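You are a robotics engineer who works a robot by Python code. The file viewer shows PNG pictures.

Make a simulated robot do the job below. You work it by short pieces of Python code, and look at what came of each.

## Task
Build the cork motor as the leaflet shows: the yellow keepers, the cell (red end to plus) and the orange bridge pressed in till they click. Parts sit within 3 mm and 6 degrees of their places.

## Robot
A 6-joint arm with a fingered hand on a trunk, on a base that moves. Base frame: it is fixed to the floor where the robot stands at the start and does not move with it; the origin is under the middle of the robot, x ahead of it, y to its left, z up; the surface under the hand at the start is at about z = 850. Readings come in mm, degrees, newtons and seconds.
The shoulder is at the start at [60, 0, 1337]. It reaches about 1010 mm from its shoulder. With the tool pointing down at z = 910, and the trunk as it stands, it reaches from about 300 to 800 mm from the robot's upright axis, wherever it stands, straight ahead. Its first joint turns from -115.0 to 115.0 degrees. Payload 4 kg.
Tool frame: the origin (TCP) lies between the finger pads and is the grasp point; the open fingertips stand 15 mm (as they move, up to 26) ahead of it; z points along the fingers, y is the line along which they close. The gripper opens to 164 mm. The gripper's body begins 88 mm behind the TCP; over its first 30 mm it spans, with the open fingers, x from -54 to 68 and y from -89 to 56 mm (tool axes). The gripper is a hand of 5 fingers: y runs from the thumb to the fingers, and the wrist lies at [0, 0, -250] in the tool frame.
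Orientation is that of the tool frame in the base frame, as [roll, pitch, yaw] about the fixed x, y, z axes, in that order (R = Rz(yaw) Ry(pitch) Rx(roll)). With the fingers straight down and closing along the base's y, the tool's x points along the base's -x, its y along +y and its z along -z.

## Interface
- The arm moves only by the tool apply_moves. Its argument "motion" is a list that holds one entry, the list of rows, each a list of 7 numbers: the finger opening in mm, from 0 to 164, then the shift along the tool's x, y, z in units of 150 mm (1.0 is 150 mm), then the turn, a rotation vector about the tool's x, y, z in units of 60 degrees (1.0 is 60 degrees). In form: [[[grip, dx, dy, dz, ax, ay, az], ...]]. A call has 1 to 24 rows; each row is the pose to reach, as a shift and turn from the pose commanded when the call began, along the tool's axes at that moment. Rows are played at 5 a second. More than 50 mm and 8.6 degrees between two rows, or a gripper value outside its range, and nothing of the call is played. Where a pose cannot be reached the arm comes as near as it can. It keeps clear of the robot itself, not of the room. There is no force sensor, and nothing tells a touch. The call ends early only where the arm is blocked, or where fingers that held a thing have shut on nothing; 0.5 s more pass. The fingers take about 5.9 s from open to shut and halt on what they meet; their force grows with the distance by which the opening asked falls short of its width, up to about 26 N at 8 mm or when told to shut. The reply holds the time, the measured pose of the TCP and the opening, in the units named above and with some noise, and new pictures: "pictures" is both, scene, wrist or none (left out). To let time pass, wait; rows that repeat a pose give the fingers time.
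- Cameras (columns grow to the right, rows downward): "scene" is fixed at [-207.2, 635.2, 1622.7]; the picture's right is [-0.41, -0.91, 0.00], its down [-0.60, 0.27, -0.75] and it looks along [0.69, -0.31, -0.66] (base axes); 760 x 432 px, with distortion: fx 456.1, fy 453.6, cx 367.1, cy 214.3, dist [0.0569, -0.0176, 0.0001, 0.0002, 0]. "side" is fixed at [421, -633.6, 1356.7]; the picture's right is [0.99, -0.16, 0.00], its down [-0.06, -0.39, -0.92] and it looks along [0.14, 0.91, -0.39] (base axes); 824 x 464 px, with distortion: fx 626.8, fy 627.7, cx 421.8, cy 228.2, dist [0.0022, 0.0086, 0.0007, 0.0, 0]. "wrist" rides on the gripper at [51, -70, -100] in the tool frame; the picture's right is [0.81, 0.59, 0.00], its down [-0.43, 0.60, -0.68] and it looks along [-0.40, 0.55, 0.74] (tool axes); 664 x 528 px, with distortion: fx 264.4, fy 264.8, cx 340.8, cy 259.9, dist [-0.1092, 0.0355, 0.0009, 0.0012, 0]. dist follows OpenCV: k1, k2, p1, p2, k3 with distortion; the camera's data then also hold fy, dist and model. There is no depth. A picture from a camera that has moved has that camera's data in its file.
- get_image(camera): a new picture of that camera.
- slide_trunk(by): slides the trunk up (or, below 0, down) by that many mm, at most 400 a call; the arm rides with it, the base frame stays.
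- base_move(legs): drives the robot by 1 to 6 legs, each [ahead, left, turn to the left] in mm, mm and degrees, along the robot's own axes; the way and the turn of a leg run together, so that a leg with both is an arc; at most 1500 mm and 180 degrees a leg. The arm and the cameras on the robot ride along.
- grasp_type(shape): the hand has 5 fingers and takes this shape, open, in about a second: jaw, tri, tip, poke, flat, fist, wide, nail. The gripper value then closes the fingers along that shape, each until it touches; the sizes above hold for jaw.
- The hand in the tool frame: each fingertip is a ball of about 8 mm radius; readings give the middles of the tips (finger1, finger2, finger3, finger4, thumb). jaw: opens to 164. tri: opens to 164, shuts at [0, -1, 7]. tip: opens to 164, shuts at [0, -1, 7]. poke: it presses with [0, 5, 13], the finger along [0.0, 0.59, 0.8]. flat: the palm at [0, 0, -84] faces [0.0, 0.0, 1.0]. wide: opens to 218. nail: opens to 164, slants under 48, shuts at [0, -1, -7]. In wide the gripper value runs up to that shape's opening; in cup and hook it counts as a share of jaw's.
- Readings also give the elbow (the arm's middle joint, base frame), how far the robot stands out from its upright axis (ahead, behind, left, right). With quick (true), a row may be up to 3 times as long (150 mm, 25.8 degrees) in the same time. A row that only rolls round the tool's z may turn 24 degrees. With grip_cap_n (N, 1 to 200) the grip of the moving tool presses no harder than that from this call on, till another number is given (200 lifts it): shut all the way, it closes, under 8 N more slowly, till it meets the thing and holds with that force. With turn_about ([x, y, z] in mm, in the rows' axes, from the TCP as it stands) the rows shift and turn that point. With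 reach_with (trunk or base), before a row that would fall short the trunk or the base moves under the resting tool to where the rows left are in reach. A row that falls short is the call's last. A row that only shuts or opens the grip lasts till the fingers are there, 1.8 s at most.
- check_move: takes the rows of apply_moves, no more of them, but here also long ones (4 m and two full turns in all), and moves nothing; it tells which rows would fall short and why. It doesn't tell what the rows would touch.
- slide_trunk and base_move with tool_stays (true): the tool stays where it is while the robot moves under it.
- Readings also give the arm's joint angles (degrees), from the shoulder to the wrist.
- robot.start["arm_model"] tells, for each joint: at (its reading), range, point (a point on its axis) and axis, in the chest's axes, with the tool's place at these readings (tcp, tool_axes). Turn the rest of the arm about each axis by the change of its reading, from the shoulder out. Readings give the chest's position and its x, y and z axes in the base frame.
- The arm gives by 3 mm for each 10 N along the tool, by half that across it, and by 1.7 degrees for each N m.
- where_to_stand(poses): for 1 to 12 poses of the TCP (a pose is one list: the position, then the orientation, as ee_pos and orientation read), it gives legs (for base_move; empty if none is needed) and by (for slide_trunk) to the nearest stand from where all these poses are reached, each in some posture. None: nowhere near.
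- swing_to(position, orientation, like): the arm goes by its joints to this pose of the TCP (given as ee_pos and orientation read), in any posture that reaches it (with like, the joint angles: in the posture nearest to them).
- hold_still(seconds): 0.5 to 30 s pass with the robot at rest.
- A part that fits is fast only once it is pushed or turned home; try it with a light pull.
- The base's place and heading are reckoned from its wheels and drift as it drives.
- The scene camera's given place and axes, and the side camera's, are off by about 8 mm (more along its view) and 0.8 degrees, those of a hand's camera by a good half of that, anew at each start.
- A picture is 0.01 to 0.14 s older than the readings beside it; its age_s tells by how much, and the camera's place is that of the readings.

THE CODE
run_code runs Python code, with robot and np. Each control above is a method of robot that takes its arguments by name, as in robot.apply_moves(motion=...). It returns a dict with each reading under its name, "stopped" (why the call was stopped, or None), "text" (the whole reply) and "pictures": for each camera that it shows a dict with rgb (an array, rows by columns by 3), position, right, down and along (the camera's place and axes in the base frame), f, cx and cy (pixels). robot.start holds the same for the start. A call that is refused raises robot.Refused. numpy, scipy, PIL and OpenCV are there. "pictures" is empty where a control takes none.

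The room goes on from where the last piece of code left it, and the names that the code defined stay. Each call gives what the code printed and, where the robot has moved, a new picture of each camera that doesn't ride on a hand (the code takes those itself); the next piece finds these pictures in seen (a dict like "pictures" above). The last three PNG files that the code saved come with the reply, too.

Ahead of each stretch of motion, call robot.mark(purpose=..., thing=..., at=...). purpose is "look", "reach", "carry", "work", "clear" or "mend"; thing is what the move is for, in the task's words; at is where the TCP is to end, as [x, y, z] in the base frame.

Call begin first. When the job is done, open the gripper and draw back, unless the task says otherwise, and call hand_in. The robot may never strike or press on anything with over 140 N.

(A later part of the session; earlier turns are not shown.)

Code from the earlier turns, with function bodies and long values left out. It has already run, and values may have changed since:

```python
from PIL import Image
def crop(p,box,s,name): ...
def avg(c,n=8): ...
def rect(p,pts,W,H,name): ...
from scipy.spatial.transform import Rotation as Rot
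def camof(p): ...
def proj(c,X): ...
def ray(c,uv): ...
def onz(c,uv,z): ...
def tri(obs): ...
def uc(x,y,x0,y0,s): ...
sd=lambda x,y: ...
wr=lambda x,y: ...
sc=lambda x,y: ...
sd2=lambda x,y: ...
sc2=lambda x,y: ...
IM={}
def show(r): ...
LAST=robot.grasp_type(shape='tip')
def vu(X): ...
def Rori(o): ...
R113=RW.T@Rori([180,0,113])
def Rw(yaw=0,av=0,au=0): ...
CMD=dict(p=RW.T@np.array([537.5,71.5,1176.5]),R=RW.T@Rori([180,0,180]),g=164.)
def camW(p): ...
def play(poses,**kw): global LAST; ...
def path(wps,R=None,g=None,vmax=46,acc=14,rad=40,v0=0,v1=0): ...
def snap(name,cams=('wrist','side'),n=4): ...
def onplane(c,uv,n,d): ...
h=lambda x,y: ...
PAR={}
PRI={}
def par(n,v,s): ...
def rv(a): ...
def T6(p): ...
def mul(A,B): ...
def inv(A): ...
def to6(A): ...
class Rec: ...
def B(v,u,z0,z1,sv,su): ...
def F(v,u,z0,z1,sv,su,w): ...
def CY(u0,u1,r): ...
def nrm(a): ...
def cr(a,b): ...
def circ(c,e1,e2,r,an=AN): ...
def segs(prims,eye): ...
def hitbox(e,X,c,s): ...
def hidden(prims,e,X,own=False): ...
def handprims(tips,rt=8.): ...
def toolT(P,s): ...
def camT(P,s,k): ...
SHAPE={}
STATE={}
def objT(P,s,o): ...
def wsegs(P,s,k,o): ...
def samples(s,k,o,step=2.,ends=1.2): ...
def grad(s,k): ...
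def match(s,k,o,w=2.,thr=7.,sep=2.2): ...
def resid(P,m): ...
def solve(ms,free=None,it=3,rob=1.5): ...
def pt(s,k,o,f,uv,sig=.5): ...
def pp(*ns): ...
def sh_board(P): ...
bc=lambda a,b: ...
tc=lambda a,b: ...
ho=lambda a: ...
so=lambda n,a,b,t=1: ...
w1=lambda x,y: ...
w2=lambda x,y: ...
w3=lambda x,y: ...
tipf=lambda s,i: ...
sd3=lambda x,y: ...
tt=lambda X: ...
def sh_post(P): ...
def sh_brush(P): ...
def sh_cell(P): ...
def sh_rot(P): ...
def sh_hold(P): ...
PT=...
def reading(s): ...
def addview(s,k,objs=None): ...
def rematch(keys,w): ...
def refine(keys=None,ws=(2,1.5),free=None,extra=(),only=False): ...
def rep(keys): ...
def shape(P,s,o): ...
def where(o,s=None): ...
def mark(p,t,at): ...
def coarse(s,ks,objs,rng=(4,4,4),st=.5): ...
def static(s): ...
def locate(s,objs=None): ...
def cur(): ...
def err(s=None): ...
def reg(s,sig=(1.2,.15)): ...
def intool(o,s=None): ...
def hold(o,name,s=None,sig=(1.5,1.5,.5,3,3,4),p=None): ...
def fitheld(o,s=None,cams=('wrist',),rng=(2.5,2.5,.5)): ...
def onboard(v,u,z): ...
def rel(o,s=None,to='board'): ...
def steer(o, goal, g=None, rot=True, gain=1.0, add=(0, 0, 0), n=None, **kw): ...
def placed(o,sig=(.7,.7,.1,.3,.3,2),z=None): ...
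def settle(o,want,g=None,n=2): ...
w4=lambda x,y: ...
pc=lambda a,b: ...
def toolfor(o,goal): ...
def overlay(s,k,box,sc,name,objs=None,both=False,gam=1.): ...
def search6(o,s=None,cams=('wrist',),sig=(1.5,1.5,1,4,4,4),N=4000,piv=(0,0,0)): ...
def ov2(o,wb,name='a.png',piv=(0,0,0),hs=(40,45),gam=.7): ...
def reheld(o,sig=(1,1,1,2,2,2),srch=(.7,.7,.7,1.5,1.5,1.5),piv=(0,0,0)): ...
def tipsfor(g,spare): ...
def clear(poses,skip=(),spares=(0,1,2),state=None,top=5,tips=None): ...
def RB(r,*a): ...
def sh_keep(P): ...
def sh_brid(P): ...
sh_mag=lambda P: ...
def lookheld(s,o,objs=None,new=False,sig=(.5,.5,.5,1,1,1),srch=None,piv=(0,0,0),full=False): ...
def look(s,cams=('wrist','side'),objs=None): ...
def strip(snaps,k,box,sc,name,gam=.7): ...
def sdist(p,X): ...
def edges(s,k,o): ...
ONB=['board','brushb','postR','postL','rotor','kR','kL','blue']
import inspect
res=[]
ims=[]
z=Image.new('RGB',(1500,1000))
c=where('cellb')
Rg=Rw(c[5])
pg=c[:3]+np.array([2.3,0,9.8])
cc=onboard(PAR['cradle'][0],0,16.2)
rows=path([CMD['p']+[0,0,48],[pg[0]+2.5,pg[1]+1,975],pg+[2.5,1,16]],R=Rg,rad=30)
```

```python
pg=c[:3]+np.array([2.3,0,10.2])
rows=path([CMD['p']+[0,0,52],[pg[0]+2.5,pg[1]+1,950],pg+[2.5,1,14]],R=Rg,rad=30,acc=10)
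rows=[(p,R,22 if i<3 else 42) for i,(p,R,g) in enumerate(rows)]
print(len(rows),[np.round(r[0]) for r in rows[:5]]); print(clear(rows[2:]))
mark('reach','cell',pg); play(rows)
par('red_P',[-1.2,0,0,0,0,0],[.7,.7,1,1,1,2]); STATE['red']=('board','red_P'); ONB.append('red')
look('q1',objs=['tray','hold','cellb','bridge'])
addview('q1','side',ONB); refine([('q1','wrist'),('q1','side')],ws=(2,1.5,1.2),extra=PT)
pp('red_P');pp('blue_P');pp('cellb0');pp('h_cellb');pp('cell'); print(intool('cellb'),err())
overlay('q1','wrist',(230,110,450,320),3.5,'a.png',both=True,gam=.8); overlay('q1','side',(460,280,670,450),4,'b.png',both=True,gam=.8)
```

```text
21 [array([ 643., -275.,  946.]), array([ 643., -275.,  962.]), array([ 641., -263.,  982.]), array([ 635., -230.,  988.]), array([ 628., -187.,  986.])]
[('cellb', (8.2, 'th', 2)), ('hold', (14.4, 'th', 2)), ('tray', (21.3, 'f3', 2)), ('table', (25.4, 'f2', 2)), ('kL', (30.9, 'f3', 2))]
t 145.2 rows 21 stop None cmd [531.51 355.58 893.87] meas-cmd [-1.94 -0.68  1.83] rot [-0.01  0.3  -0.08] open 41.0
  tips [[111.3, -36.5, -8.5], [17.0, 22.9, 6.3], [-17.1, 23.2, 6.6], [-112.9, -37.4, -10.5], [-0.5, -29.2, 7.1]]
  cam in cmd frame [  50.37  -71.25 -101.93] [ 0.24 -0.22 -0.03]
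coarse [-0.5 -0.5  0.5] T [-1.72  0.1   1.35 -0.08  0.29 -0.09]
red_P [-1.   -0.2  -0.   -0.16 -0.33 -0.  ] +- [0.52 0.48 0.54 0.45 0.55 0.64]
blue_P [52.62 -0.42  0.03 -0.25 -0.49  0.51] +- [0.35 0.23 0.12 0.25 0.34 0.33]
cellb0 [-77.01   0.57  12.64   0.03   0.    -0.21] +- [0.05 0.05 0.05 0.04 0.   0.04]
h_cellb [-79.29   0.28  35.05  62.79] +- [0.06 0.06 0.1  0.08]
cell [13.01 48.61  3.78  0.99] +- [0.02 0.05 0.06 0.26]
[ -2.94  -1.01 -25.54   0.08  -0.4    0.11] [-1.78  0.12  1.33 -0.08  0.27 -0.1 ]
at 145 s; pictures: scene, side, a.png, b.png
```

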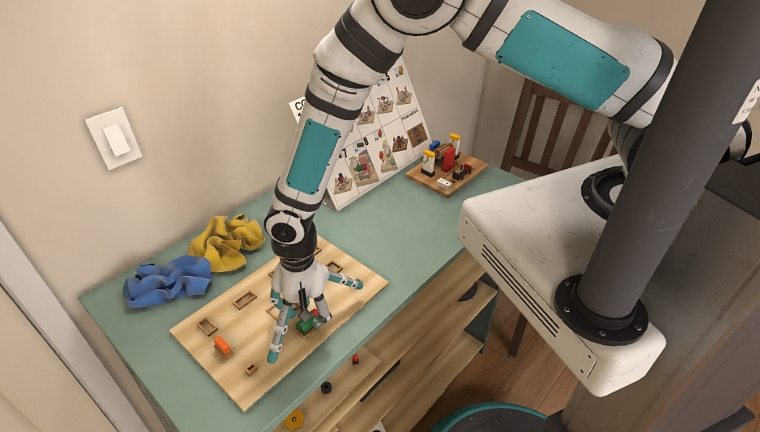

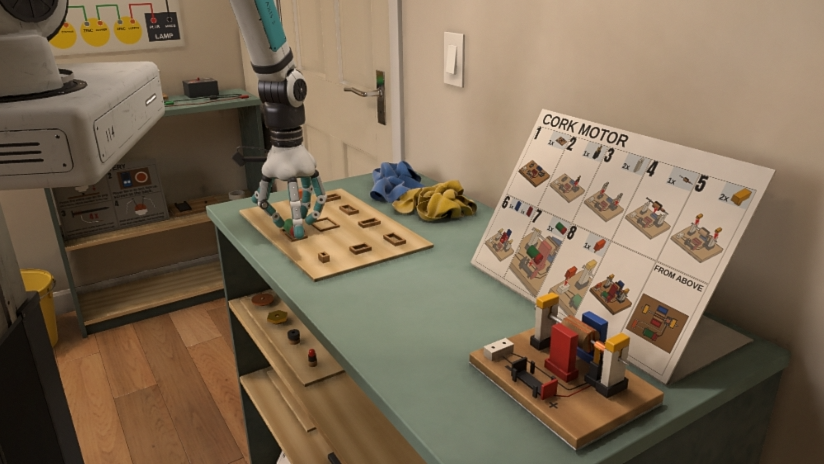

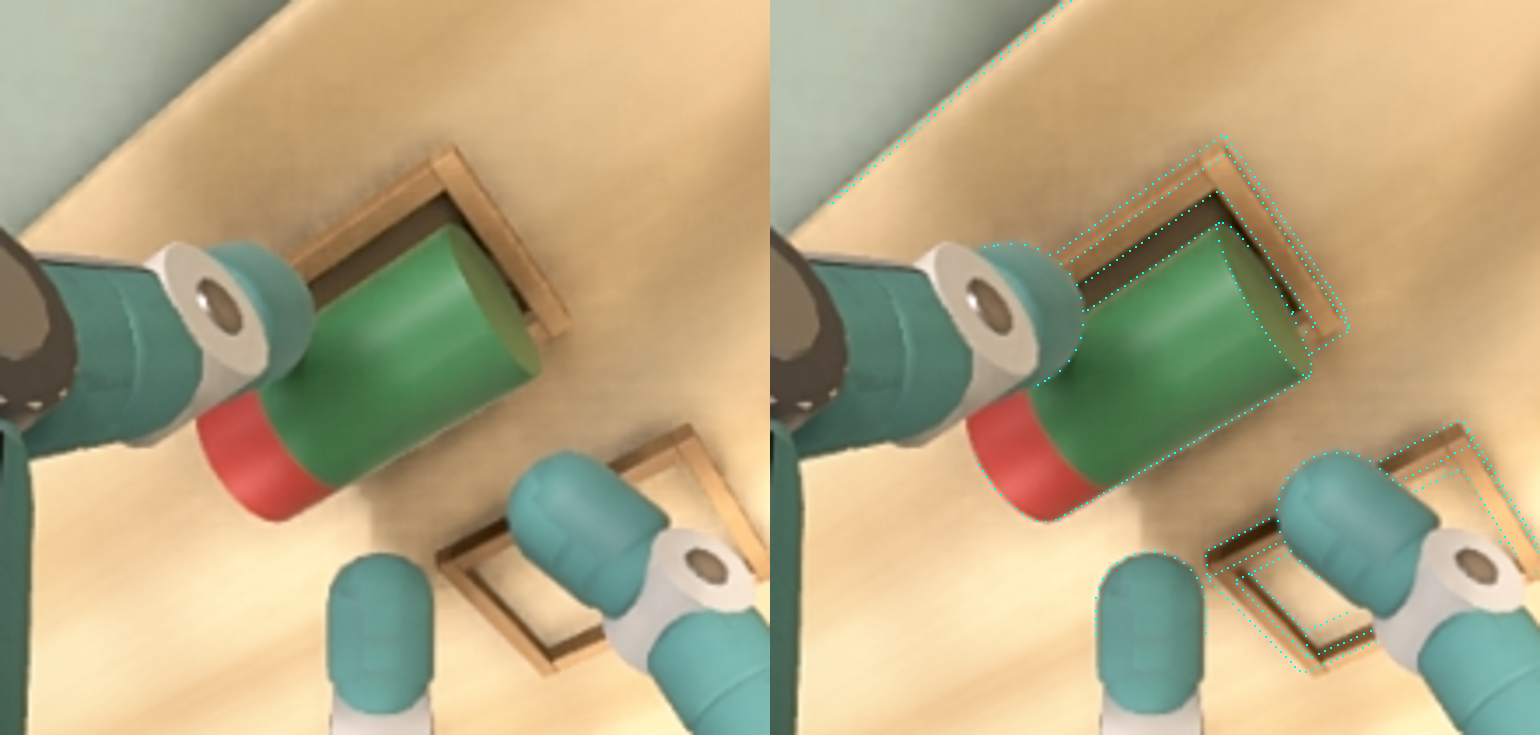

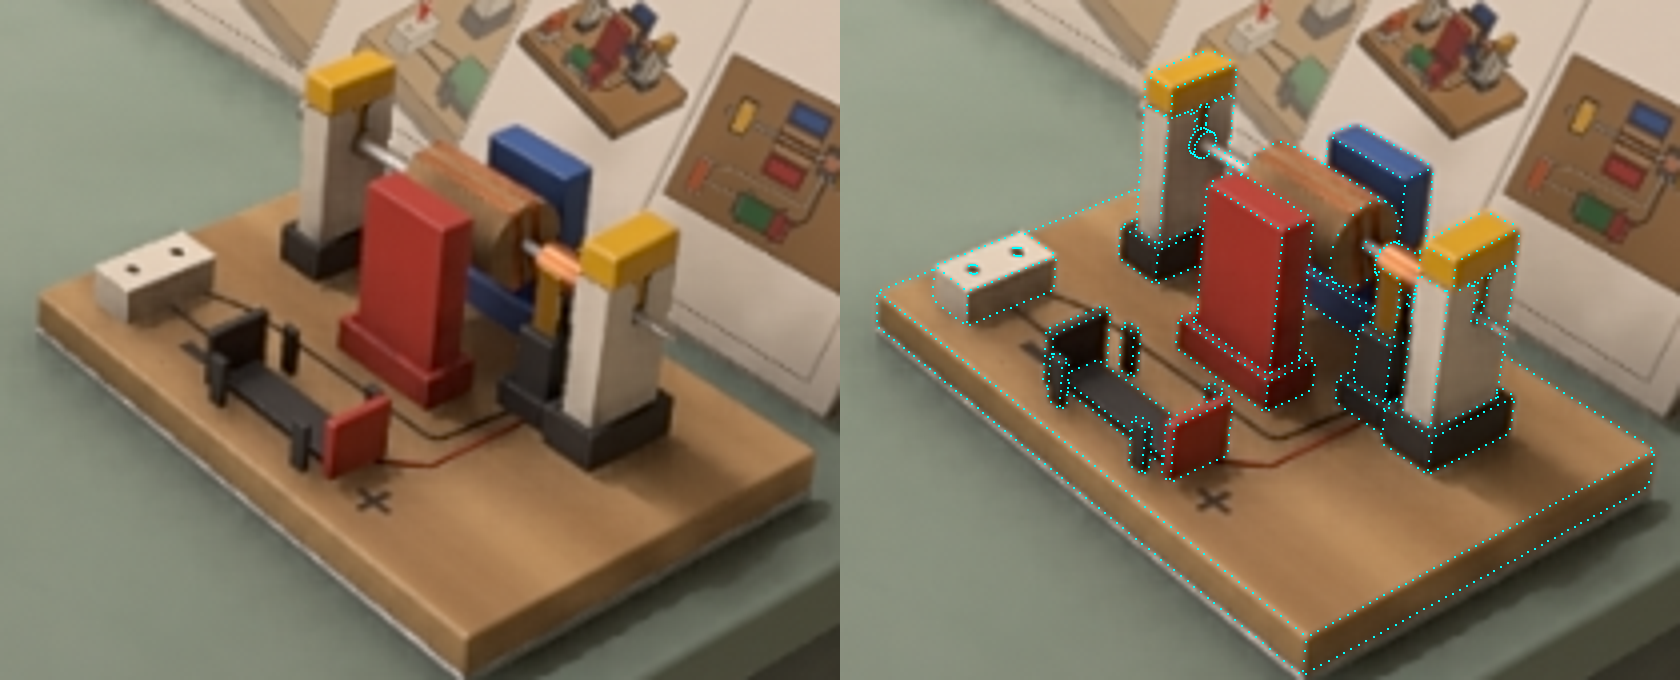

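```python
def ray(s,k,uv):
    c=camT(PAR,s,k)
    from scipy.optimize import least_squares as ls
    r=ls(lambda x: proj(c,c['t']+c['R']@np.array([x[0],x[1],1.])*100)[0]-np.array(uv),[0,0]).x
    d=c['R']@np.array([r[0],r[1],1.]); return c['t'],d/np.linalg.norm(d)
def tri2(obs):
    A=np.zeros((3,3));b=np.zeros(3); rs=[ray(*o) for o in obs]
    for o,d in rs: M=np.eye(3)-np.outer(d,d); A+=M; b+=M@o
    X=np.linalg.solve(A,b); return X,[np.linalg.norm(np.cross(X-o,d)) for o,d in rs]
def zz(s,x,y):
    uv,d=[(r[1],r[2]) for r in res if r[0]==s][0]; w=int(264*50/d); return (s,'wrist',(uv[0]-w+x*w/250-.5,uv[1]-w+y*w/250-.5))
Rt,tt=objT(PAR,'q1','tray')
for obs in [[zz('g2',298,2),('q1','wrist',(230+453/3.5-.5,110+143/3.5-.5))],[zz('g2',447,198),('q1','wrist',(230+570/3.5-.5,110+325/3.5-.5))]]:
    X,e=tri2(obs); print(Rt.T@(X-tt),e)
PAR['h_cellb'][:]=[-77,.3,36,59.5]; PRI['h_cellb'][0][:]=PAR['h_cellb']
refine([('q1','wrist'),('g1','wrist'),('g2','wrist')],ws=(2,1.5,1.2),extra=PT);pp('cellb0');pp('h_cellb'); print(intool('cellb'),err())
overlay('q1','wrist',(230,110,450,320),3.5,'a.png',both=True,gam=.8)
```

```text
[-96.42  30.85   1.78] [np.float64(0.12029690434095842), np.float64(0.12029690434102733)]
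[-61.62  30.47   4.09] [np.float64(0.20154329821604794), np.float64(0.20154329821597827)]
cellb0 [-77.06   0.59  12.65   0.03   0.    -0.18] +- [0.05 0.05 0.05 0.04 0.   0.04]
h_cellb [-78.47  -0.04  33.76  61.83] +- [0.06 0.06 0.07 0.08]
[ -2.87  -1.03 -25.62   0.07  -0.41   0.12] [-1.88  0.15  1.42 -0.07  0.28 -0.09]
at 145 s; pictures: a.png
```

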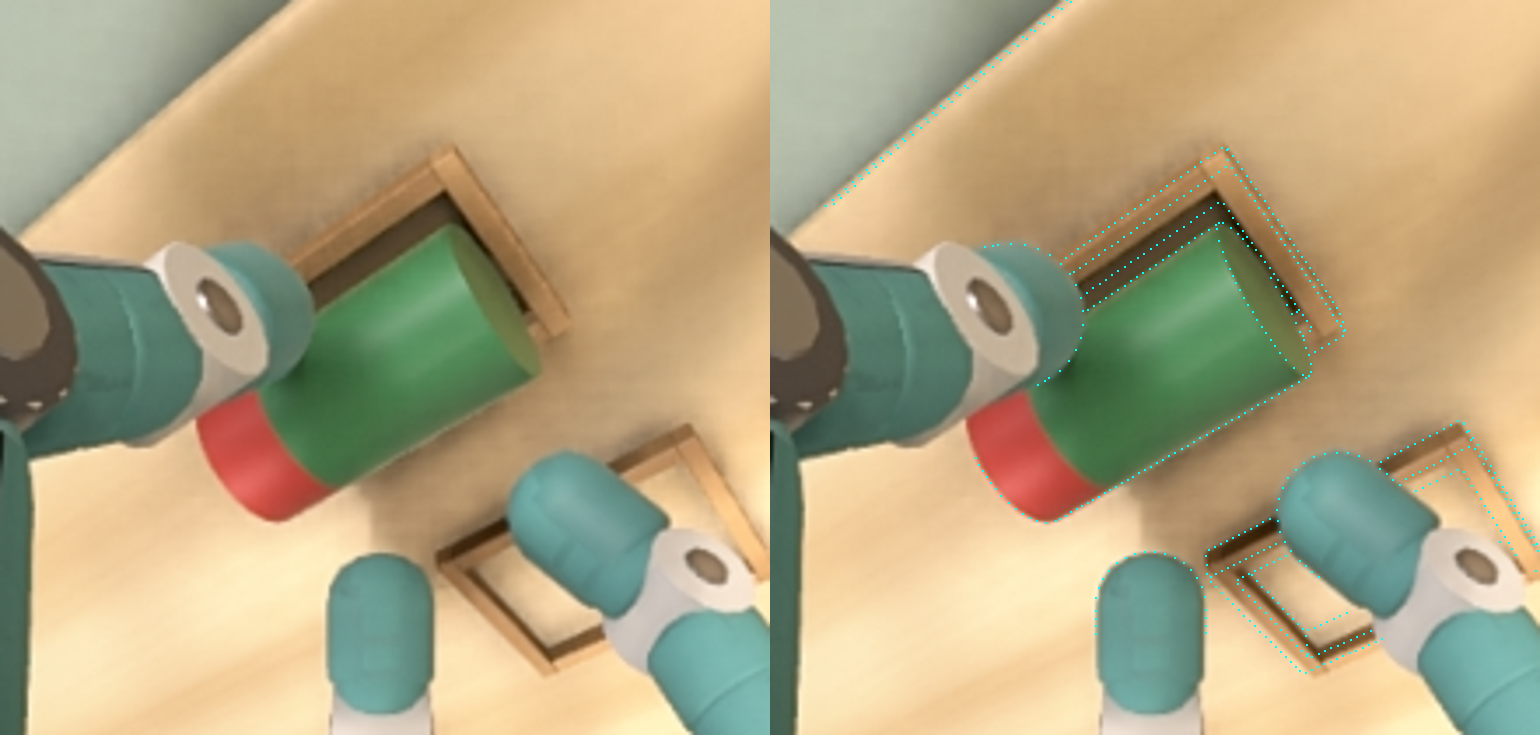

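```python
rows=settle('cellb',(-2.2,0.4,-9.3),n=3); p=rows[-1][0]
p0=CMD['p'].copy(); rows=[(p0+(p-p0)*f,CMD['R'],42) for f in (.4,.85,1)]
mark('reach','cell',p); play(rows+[(p,CMD['R'],0)],grip_cap_n=12)
look('q2',objs=['tray','hold','bridge'])
hold('cellb','cellb_q2',sig=(1.5,1.5,1,2,.001,3)); search6('cellb',sig=(1.5,1.5,1,2,0,3)); fitheld('cellb',rng=None); print(err(),rel('cellb',to='tray'))
overlay('q2','wrist',(230,110,450,320),3.5,'a.png',both=True,gam=.8)
```

```text
t 147.5 rows 4 stop None cmd [530.79 354.11 877.55] meas-cmd [-2.44 -1.3   0.05] rot [-0.01  0.3  -0.08] open 25.6
  tips [[100.4, -33.1, 0.8], [11.9, 16.5, 6.3], [-11.4, 17.4, 6.3], [-103.3, -33.6, -2.8], [-0.3, -19.4, 5.3]]
  cam in cmd frame [  49.88  -72.04 -101.75] [ 0.18 -0.22  0.03]
coarse [0.  0.5 0. ] T [-2.5  -1.23 -0.08 -0.13  0.13 -0.07]
search [-0.97  1.83 -7.8   0.47 -0.26  0.24]
cellb_q2 [-1.02  1.89 -8.06  0.81 -0.27  0.37] +- [0.08 0.05 0.1  0.12 0.   0.11]
[-2.52 -1.19 -0.12 -0.14  0.12 -0.08] [-76.52   0.74  12.34   0.68  -0.02   0.08]
at 147 s; pictures: scene, side, a.png
```

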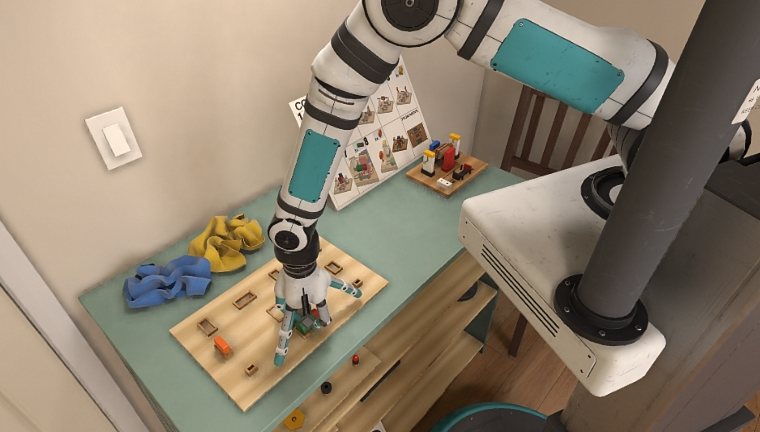

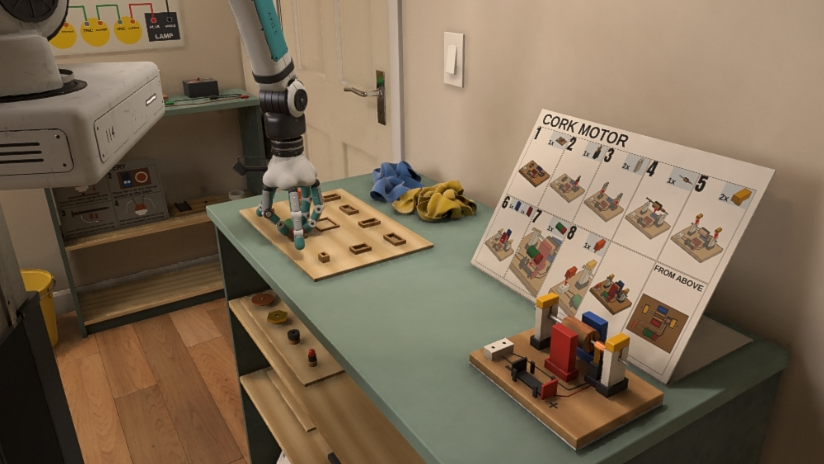

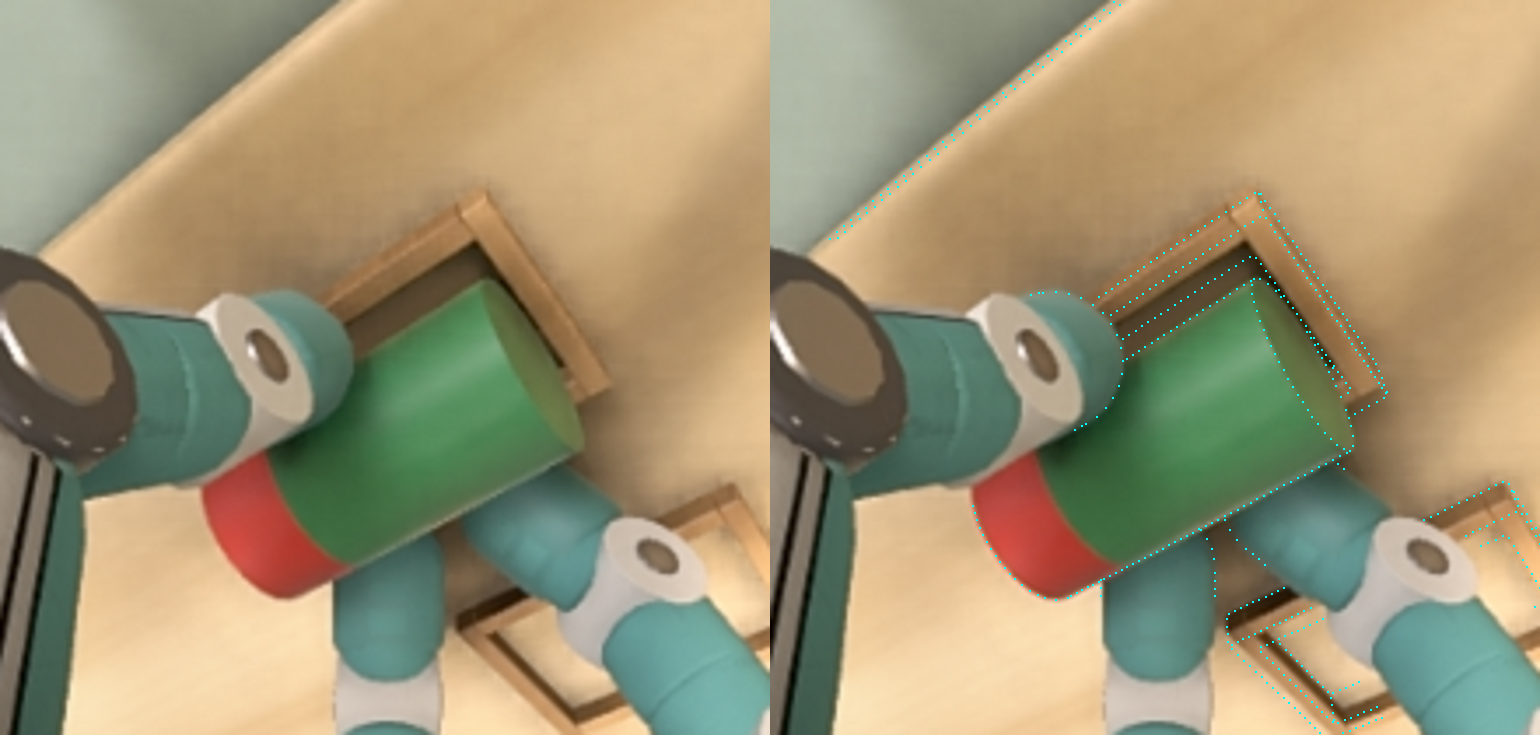

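```python
print(PAR['F_q2'])
tp=np.array(LAST['fingertips'])
tA=tp.copy(); tA[0]=(88,-29,5.5); tA[3]=(-88,-29,5.5)
tB=tA.copy(); tB[1]=(13.5,19,6.3); tB[2]=(-13.5,19,6.3); tB[4]=(0,-21,5.3)
e=PAR['cellb_q2']; cc=onboard(PAR['cradle'][0],0.5,16.2)
for th in (0,5,10,15,18,20,22):
    R=Rw(.73,0,-th); p=cc-(R@R113.T)@e[:3]; print(th,[clear([(p,R,26)],skip=('cellb',),spares=(0,),tips=[tuple(x) for x in t_],top=2) for t_ in (tp,tA,tB)])
overlay('p4','wrist',(225,60,365,200),6,'a.png',both=True,gam=.6)
overlay('q1','side',(500,345,570,410),11,'b.png',both=True,gam=.5)
```

```text
[ 0.39  1.04 -0.53  0.17  0.06 -0.03  0.04  0.04  0.13  0.    0.    0.    0.37 -2.21  1.07]
0 [[('board', (-4.5, 'f3', 2)), ('red', (-2.1, 'f2', 1))], [('board', (-4.5, 'f3', 2)), ('red', (-2.1, 'f2', 1))], [('board', (-4.5, 'f3', 2)), ('red', (-2.2, 'f2', 1))]]
5 [[('board', (-3.9, 'f3', 2)), ('red', (-0.5, 'f2', 1))], [('board', (-3.9, 'f3', 2)), ('red', (-0.5, 'f2', 1))], [('board', (-3.9, 'f3', 2)), ('red', (-0.9, 'f2', 1))]]
10 [[('board', (-2.9, 'f3', 2)), ('red', (1.7, 'f2', 1))], [('board', (-2.9, 'f3', 2)), ('red', (1.7, 'f2', 1))], [('board', (-2.9, 'f3', 2)), ('red', (0.9, 'f2', 1))]]
15 [[('board', (-1.8, 'f3', 2)), ('red', (4.1, 'f2', 1))], [('board', (-1.8, 'f3', 2)), ('red', (4.1, 'f2', 1))], [('board', (-1.7, 'f3', 2)), ('red', (2.8, 'f2', 1))]]
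18 [[('board', (-1.0, 'f3', 2)), ('red', (5.5, 'f2', 1))], [('board', (-1.0, 'f3', 2)), ('red', (5.5, 'f2', 1))], [('board', (-0.9, 'f3', 2)), ('red', (4.1, 'f2', 1))]]
20 [[('board', (-0.5, 'f3', 2)), ('red', (6.4, 'f2', 1))], [('board', (-0.5, 'f3', 2)), ('red', (6.4, 'f2', 1))], [('board', (-0.4, 'f3', 2)), ('red', (5.1, 'f2', 1))]]
22 [[('board', (0.0, 'f3', 2)), ('red', (7.4, 'f2', 1))], [('board', (-0.8, 'f1', 2)), ('red', (7.4, 'f2', 1))], [('board', (-0.8, 'f1', 2)), ('red', (6.0, 'f2', 1))]]
at 147 s; pictures: a.png, b.png
```

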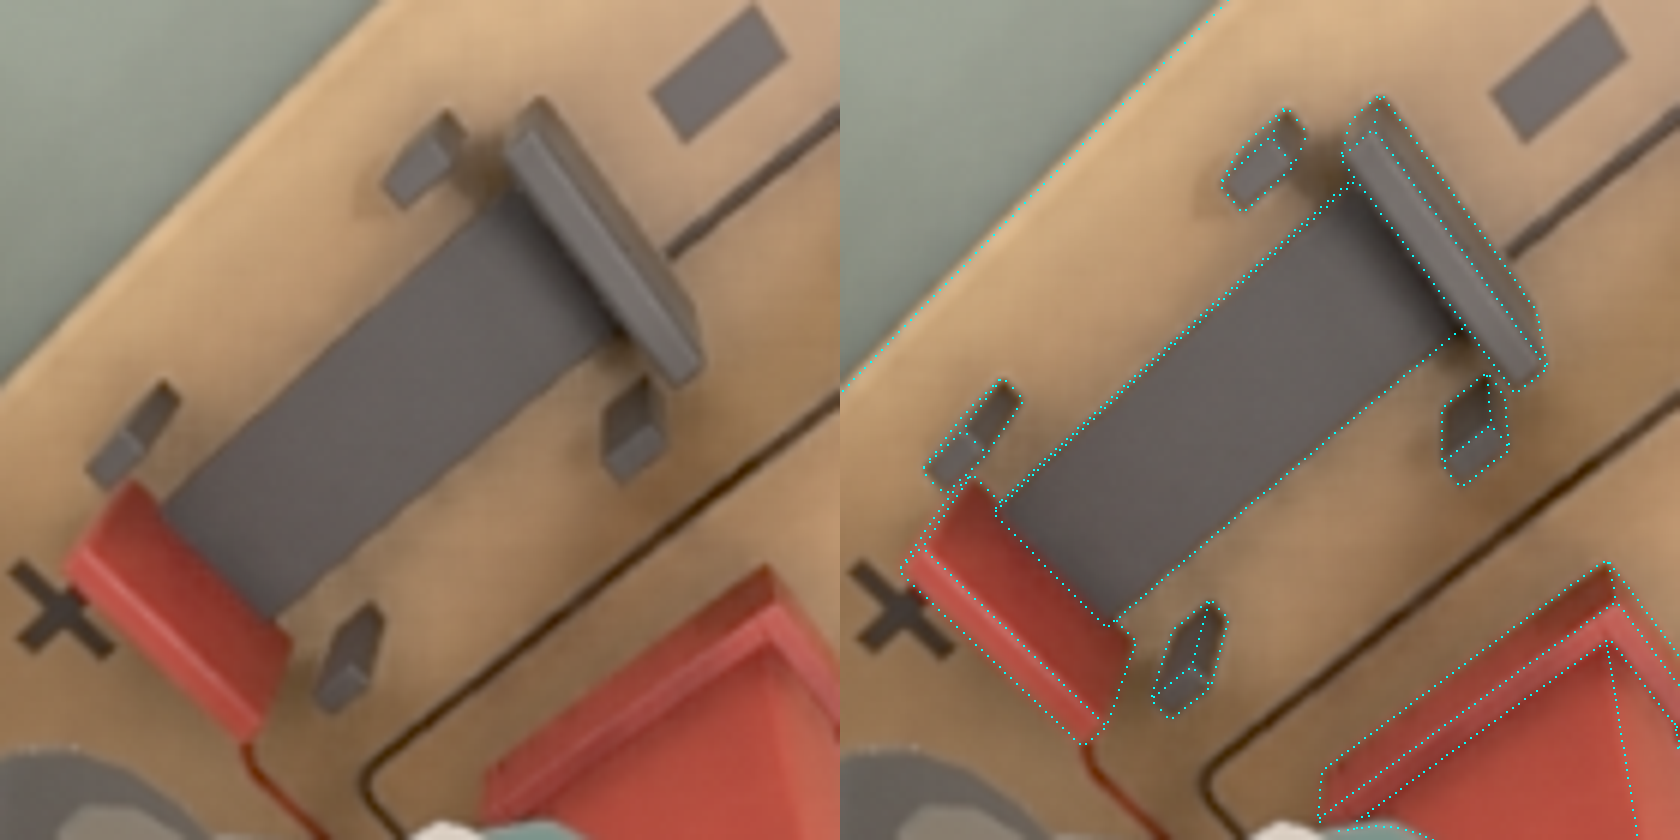

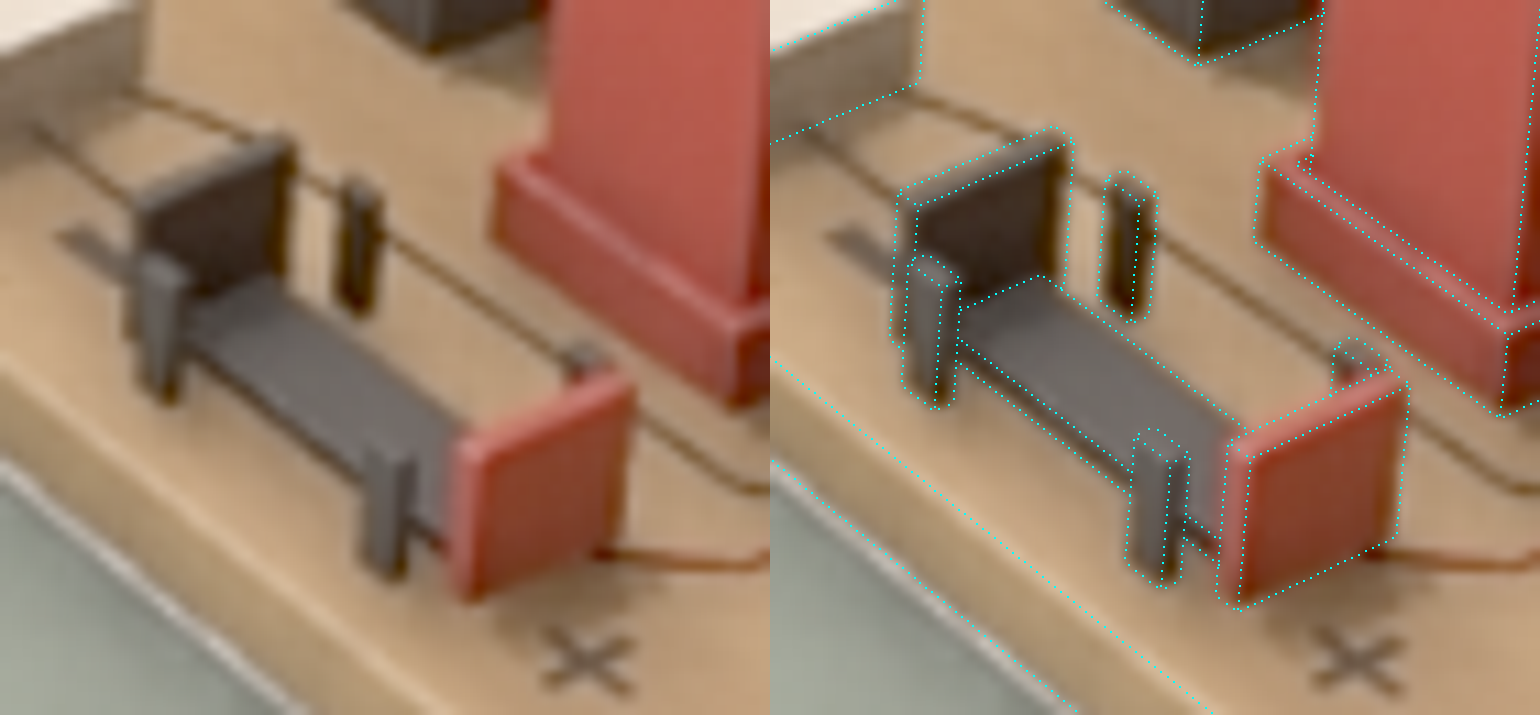

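```python
TH=-21
t,R=toolfor('cellb',[PAR['cradle'][0],.4,40,0,TH,0]); t=t+[1.5,.7,0]
rows=path([CMD['p']+[0,0,62],t+[-4,0,42],t],R=R,rad=28,acc=12)
# keep the hand upright until the cell is out of its holder
rows[0]=(rows[0][0],CMD['R'],0)
print(len(rows),[np.round(r[0]) for r in rows]); print(clear(rows[2:],tips=[tuple(x) for x in tB],spares=(0,)))
def torows(poses):
    out=[]
    for p,R_,g in poses:
        d=CMD['R'].T@(np.array(p,float)-CMD['p'])/150; a=np.degrees(Rot.from_matrix(CMD['R'].T@R_).as_rotvec())/60; out.append([float(g),*map(float,d),*map(float,a)])
    return [out]
print(robot.check_move(motion=torows(rows))['text'][:400])
```

```text
20 [array([531., 354., 885.]), array([531., 354., 905.]), array([532., 343., 931.]), array([536., 303., 941.]), array([540., 260., 942.]), array([544., 216., 943.]), array([549., 173., 945.]), array([553., 130., 946.]), array([557.,  87., 947.]), array([561.,  44., 948.]), array([565.,   1., 949.]), array([570., -43., 951.]), array([574., -86., 952.]), array([ 578., -129.,  953.]), array([ 582., -172.,  954.]), array([ 587., -215.,  955.]), array([ 591., -255.,  953.]), array([ 594., -275.,  938.]), array([ 596., -276.,  921.]), array([ 596., -276.,  915.])]
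[('red', (5.2, 'f2', 1)), ('board', (13.1, 'f1', 2)), ('rotor', (26.1, 'f2', 1)), ('kR', (31.2, 'f3', 1)), ('kL', (32.5, 'f2', 1))]
every row is in reach
fingertips at the last pose, as now bent (base frame): [[588.0, 59.0, 903.0], [668.0, -4.0, 916.0], [677.0, -25.0, 915.0], [666.0, -131.0, 908.0], [640.0, -29.0, 903.0]]
at 147 s; pictures: scene, side
```

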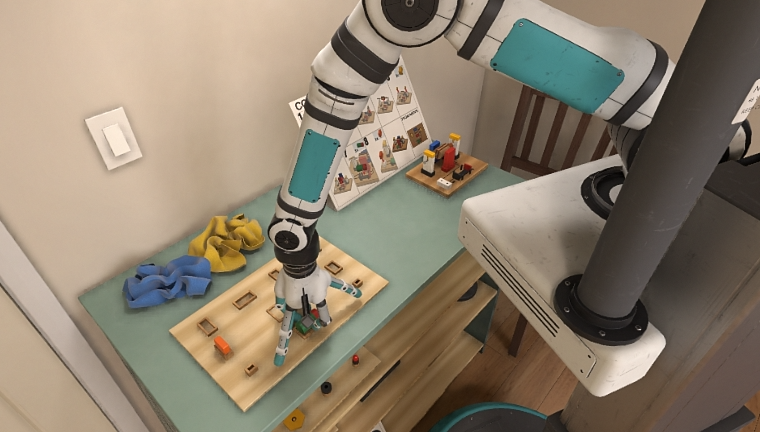

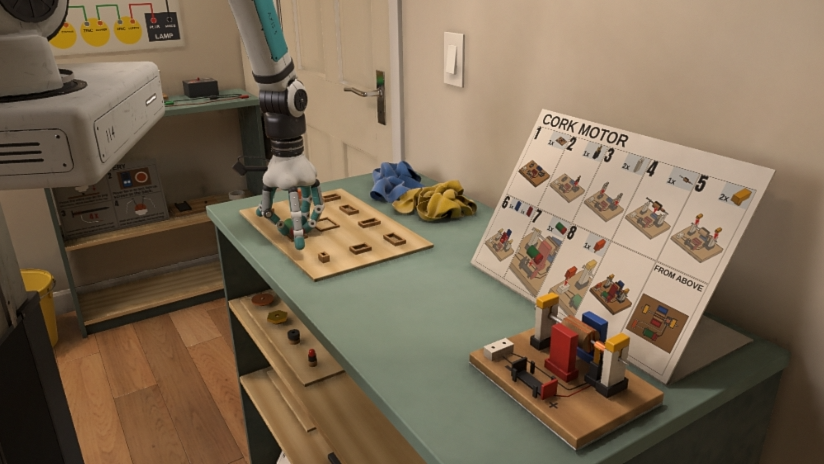

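```python
tf,_=toolfor('cellb',[PAR['cradle'][0],.4,16,0,TH,0])
mark('carry','cell',tf); play(rows)
lookheld('r1','cellb',new=True,sig=(1,1,1.5,2,.001,2),srch=(1,1,1.5,2,0,2),full=True)
pp('cradle');pp('clips');pp('cell');pp('cellb_r1')
ov2('cellb',(250,130,440,300),hs=(55,45))
```

```text
t 152.3 rows 20 stop None cmd [ 596.48 -275.59  915.18] meas-cmd [0.25 0.46 1.82] rot [-0.1   0.15  0.22] open 25.9
  tips [[94.0, -29.9, 4.0], [11.3, 15.9, 6.0], [-10.9, 15.8, 6.2], [-88.7, -28.5, 4.6], [-0.3, -19.4, 5.3]]
  cam in cmd frame [  50.85  -66.81 -101.09] [ 0.16 -0.16 -0.23]
coarse [ 0.5 -1.   0. ] T [ 0.01  1.25  1.9  -0.04  0.21  0.16]
search [-1.48  2.05 -7.21  0.75 -0.27  0.66]
cellb_r1 [-1.4   2.05 -7.52  0.71 -0.27  0.83] +- [0.06 0.03 0.08 0.13 0.   0.11]
ON BOARD [-47.57   2.52  42.3   -0.23 -20.78   0.56] err [ 0.03  1.23  1.93 -0.05  0.22  0.16]
('r1', 'wrist', 'postR') 28 0.47; ('r1', 'wrist', 'rotor') 54 0.16; ('r1', 'wrist', 'board') 528 0.15; ('r1', 'wrist', 'hand') 45 0.26; ('r1', 'wrist', 'blue') 19 0.28; ('r1', 'wrist', 'postL') 27 0.31; ('r1', 'wrist', 'red') 40 0.15; ('r1', 'wrist', 'cellb') 95 0.17; ('r1', 'side', 'cellb') 20 0.09; 
cradle [-48.49  -0.    27.56   3.52  23.67  20.45] +- [0.03 0.02 0.01 0.02 0.02 0.03]
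clips [14.9  19.    2.85  5.8  16.96] +- [0.01 0.01 0.01 0.01 0.03]
cell [13.04 48.58  3.79  1.01] +- [0.02 0.04 0.06 0.26]
cellb_r1 [-1.42  2.06 -7.49  0.68 -0.27  0.79] +- [0.09 0.06 0.11 0.14 0.   0.11]
at 152 s; pictures: scene, side, a.png
```

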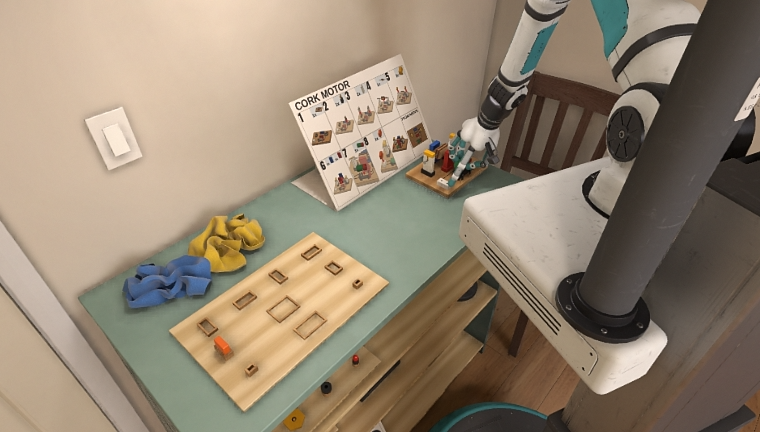

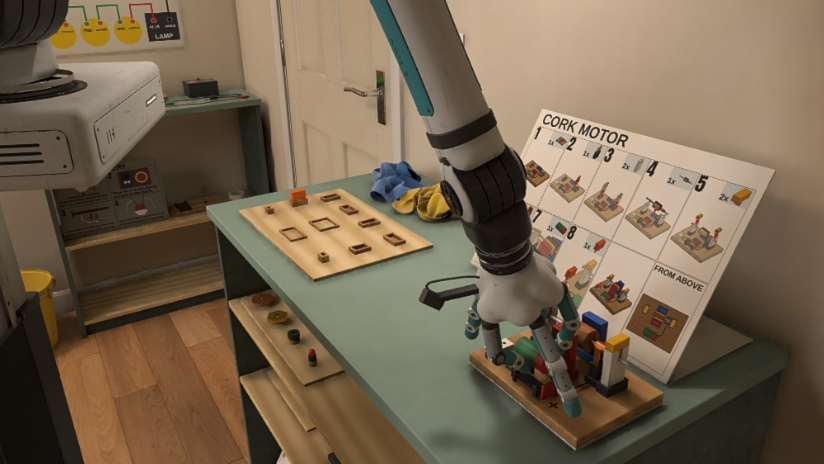

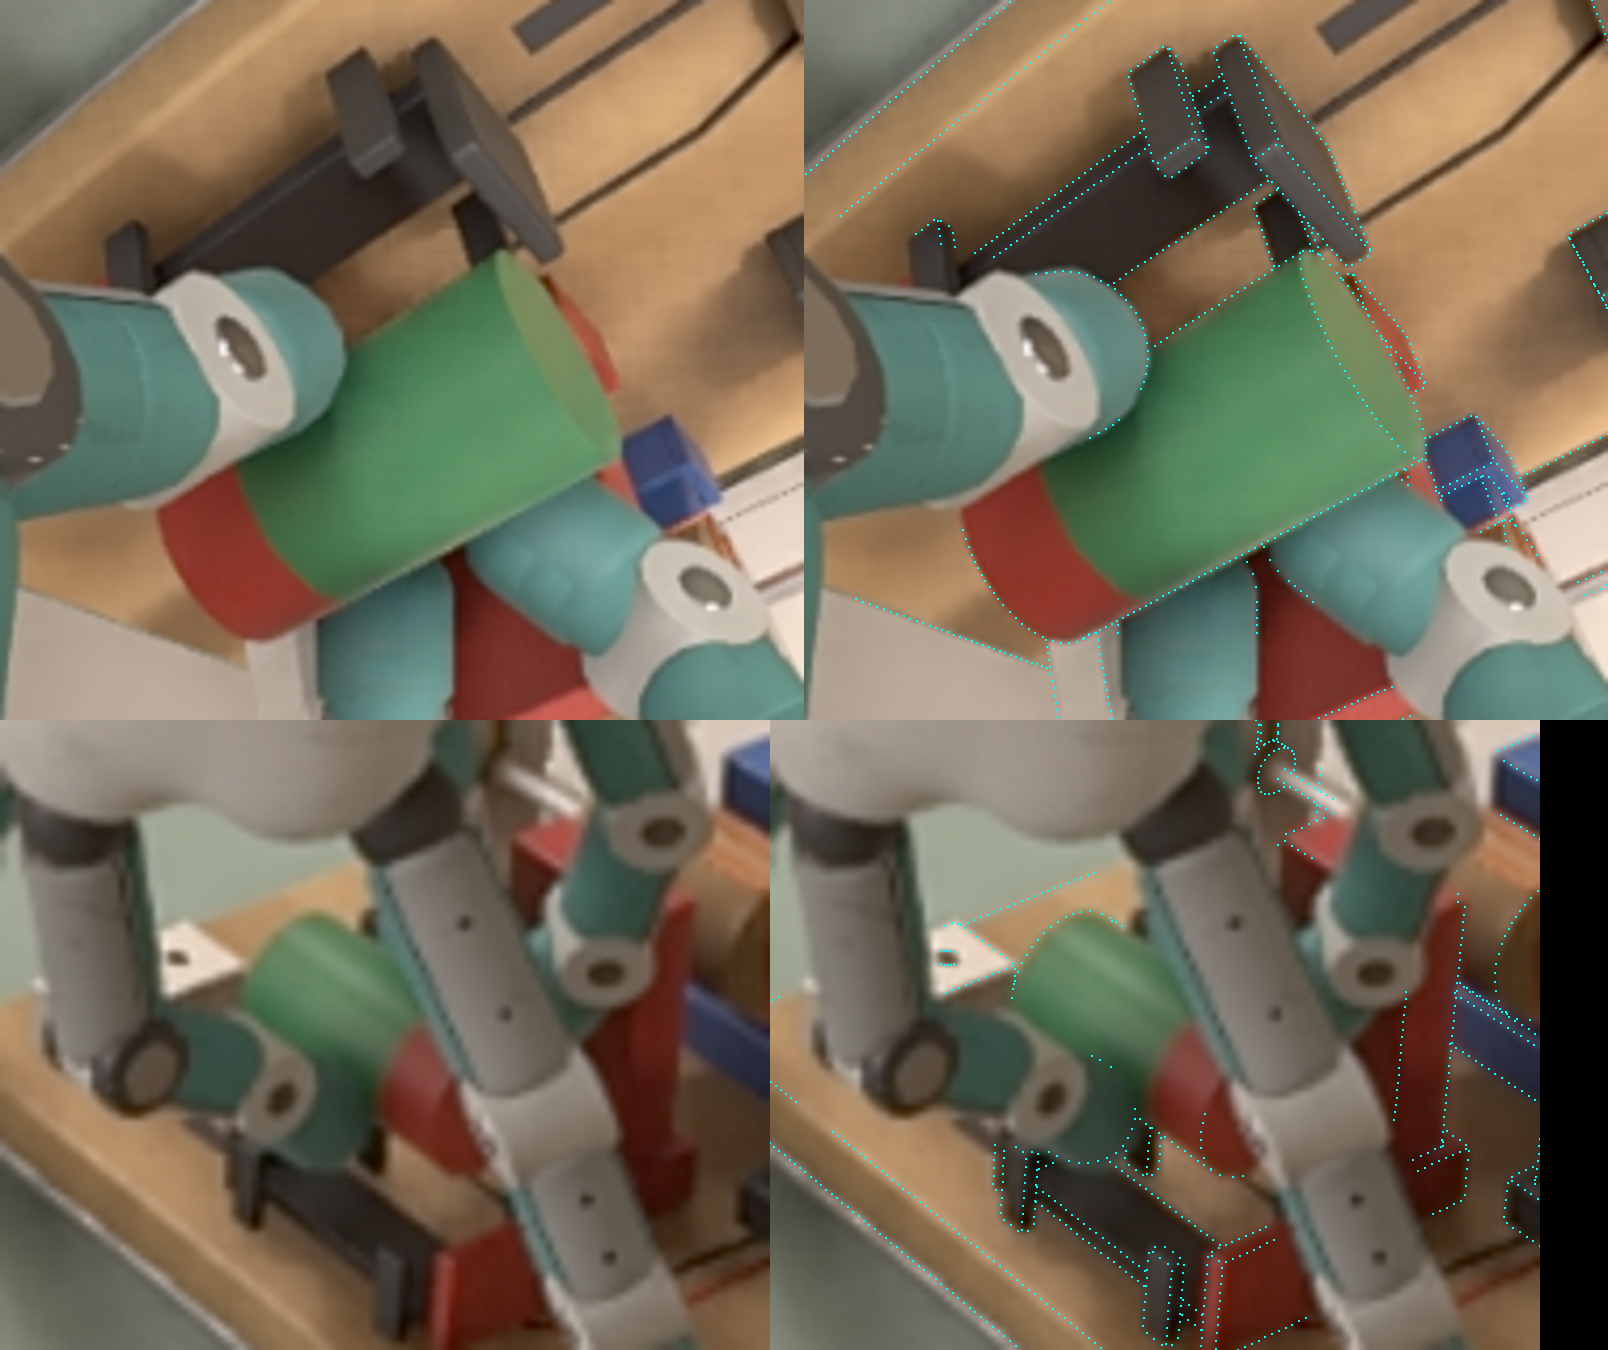

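```python
tp=np.array(LAST['fingertips']); print(PAR['F_r1'], [ (k,PAR[k]) for k in PAR if 'bed' in k])
e=PAR['cellb_r1']; cc=onboard(PAR['cradle'][0],0.6,16.2); Rb,tb=T6(PAR['board'])
for th in (15,18,20,21,22,24):
    R=Rw(.73,0,-th); p=cc-(R@R113.T)@e[:3]; X=((tp+PAR['F_r1'].reshape(5,3))@R.T+p-tb)@Rb
    print(th,np.round(np.min([sdist(q,X) for q in SHAPE['board'](PAR)],axis=0)-8,1), np.round(X[2],1),np.round(X[3],1))
```

```text
[-0.3   0.04 -0.1   0.09  0.11 -0.14  0.17  0.43 -0.16  0.    0.    0.    0.37 -1.94  0.88] [('bed', array([16.08,  3.21]))]
15 [ 4.3  0.1 -1.4  4.4  4.3] [-31.8 -12.2  22.2] [-75.4 -90.2  12.3]
18 [ 2.7  0.7 -0.7  3.   3.3] [-32.2 -12.2  23.1] [-75.2 -90.2  11. ]
20 [ 1.7  1.1 -0.2  2.1  2.6] [-32.4 -12.2  23.7] [-75.  -90.2  10.1]
21 [1.2 1.3 0.  1.7 2.3] [-32.5 -12.2  23.9] [-74.9 -90.2   9.7]
22 [0.6 1.5 0.2 1.2 2. ] [-32.7 -12.2  24.2] [-74.8 -90.2   9.2]
24 [-0.4  1.9  0.7  0.3  1.3] [-33.  -12.2  24.8] [-74.5 -90.2   8.3]
at 152 s; pictures: none, as the robot has not moved
```

```python
CV=PAR['cradle'][0]
steer('cellb',[CV,.6,35.3,0,-22.3,0],n=2,add=(.3,.3,.3))
lookheld('r2','cellb',new=True,sig=(.3,.3,.3,.5,.001,.5))
ov2('cellb',(250,130,440,300),hs=(55,45))
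```

```text
step [-1.11 -1.96 -7.05]
t 153.1 rows 2 stop None cmd [ 595.68 -277.26  908.43] meas-cmd [-0.59 -0.98  1.47] rot [-0.05  0.27  0.13] open 25.9
  tips [[94.0, -29.9, 4.0], [11.3, 15.9, 6.0], [-10.9, 15.8, 6.2], [-88.7, -28.5, 4.6], [-0.3, -19.4, 5.3]]
  cam in cmd frame [  51.27  -68.17 -102.04] [ 0.03 -0.04 -0.21]
coarse [ 0.5 -1.5  0.5] T [-1.03  0.65  0.94 -0.08  0.19  0.19]
cellb_r2 [-1.45  2.02 -7.56  0.67 -0.27  0.65] +- [0.06 0.03 0.08 0.14 0.   0.12]
ON BOARD [-49.25   0.28  34.51   0.01 -22.34  -0.11] err [-1.04  0.65  0.92 -0.07  0.18  0.19]
('r2', 'wrist', 'postR') 16 0.49; ('r2', 'wrist', 'rotor') 41 0.57; ('r2', 'wrist', 'board') 523 0.17; ('r2', 'wrist', 'hand') 45 0.25; ('r2', 'wrist', 'blue') 18 0.23; ('r2', 'wrist', 'postL') 21 0.25; ('r2', 'wrist', 'red') 62 0.21; ('r2', 'wrist', 'cellb') 95 0.28; ('r2', 'side', 'cellb') 14 0.12;
at 153 s; pictures: scene, side, a.png
```

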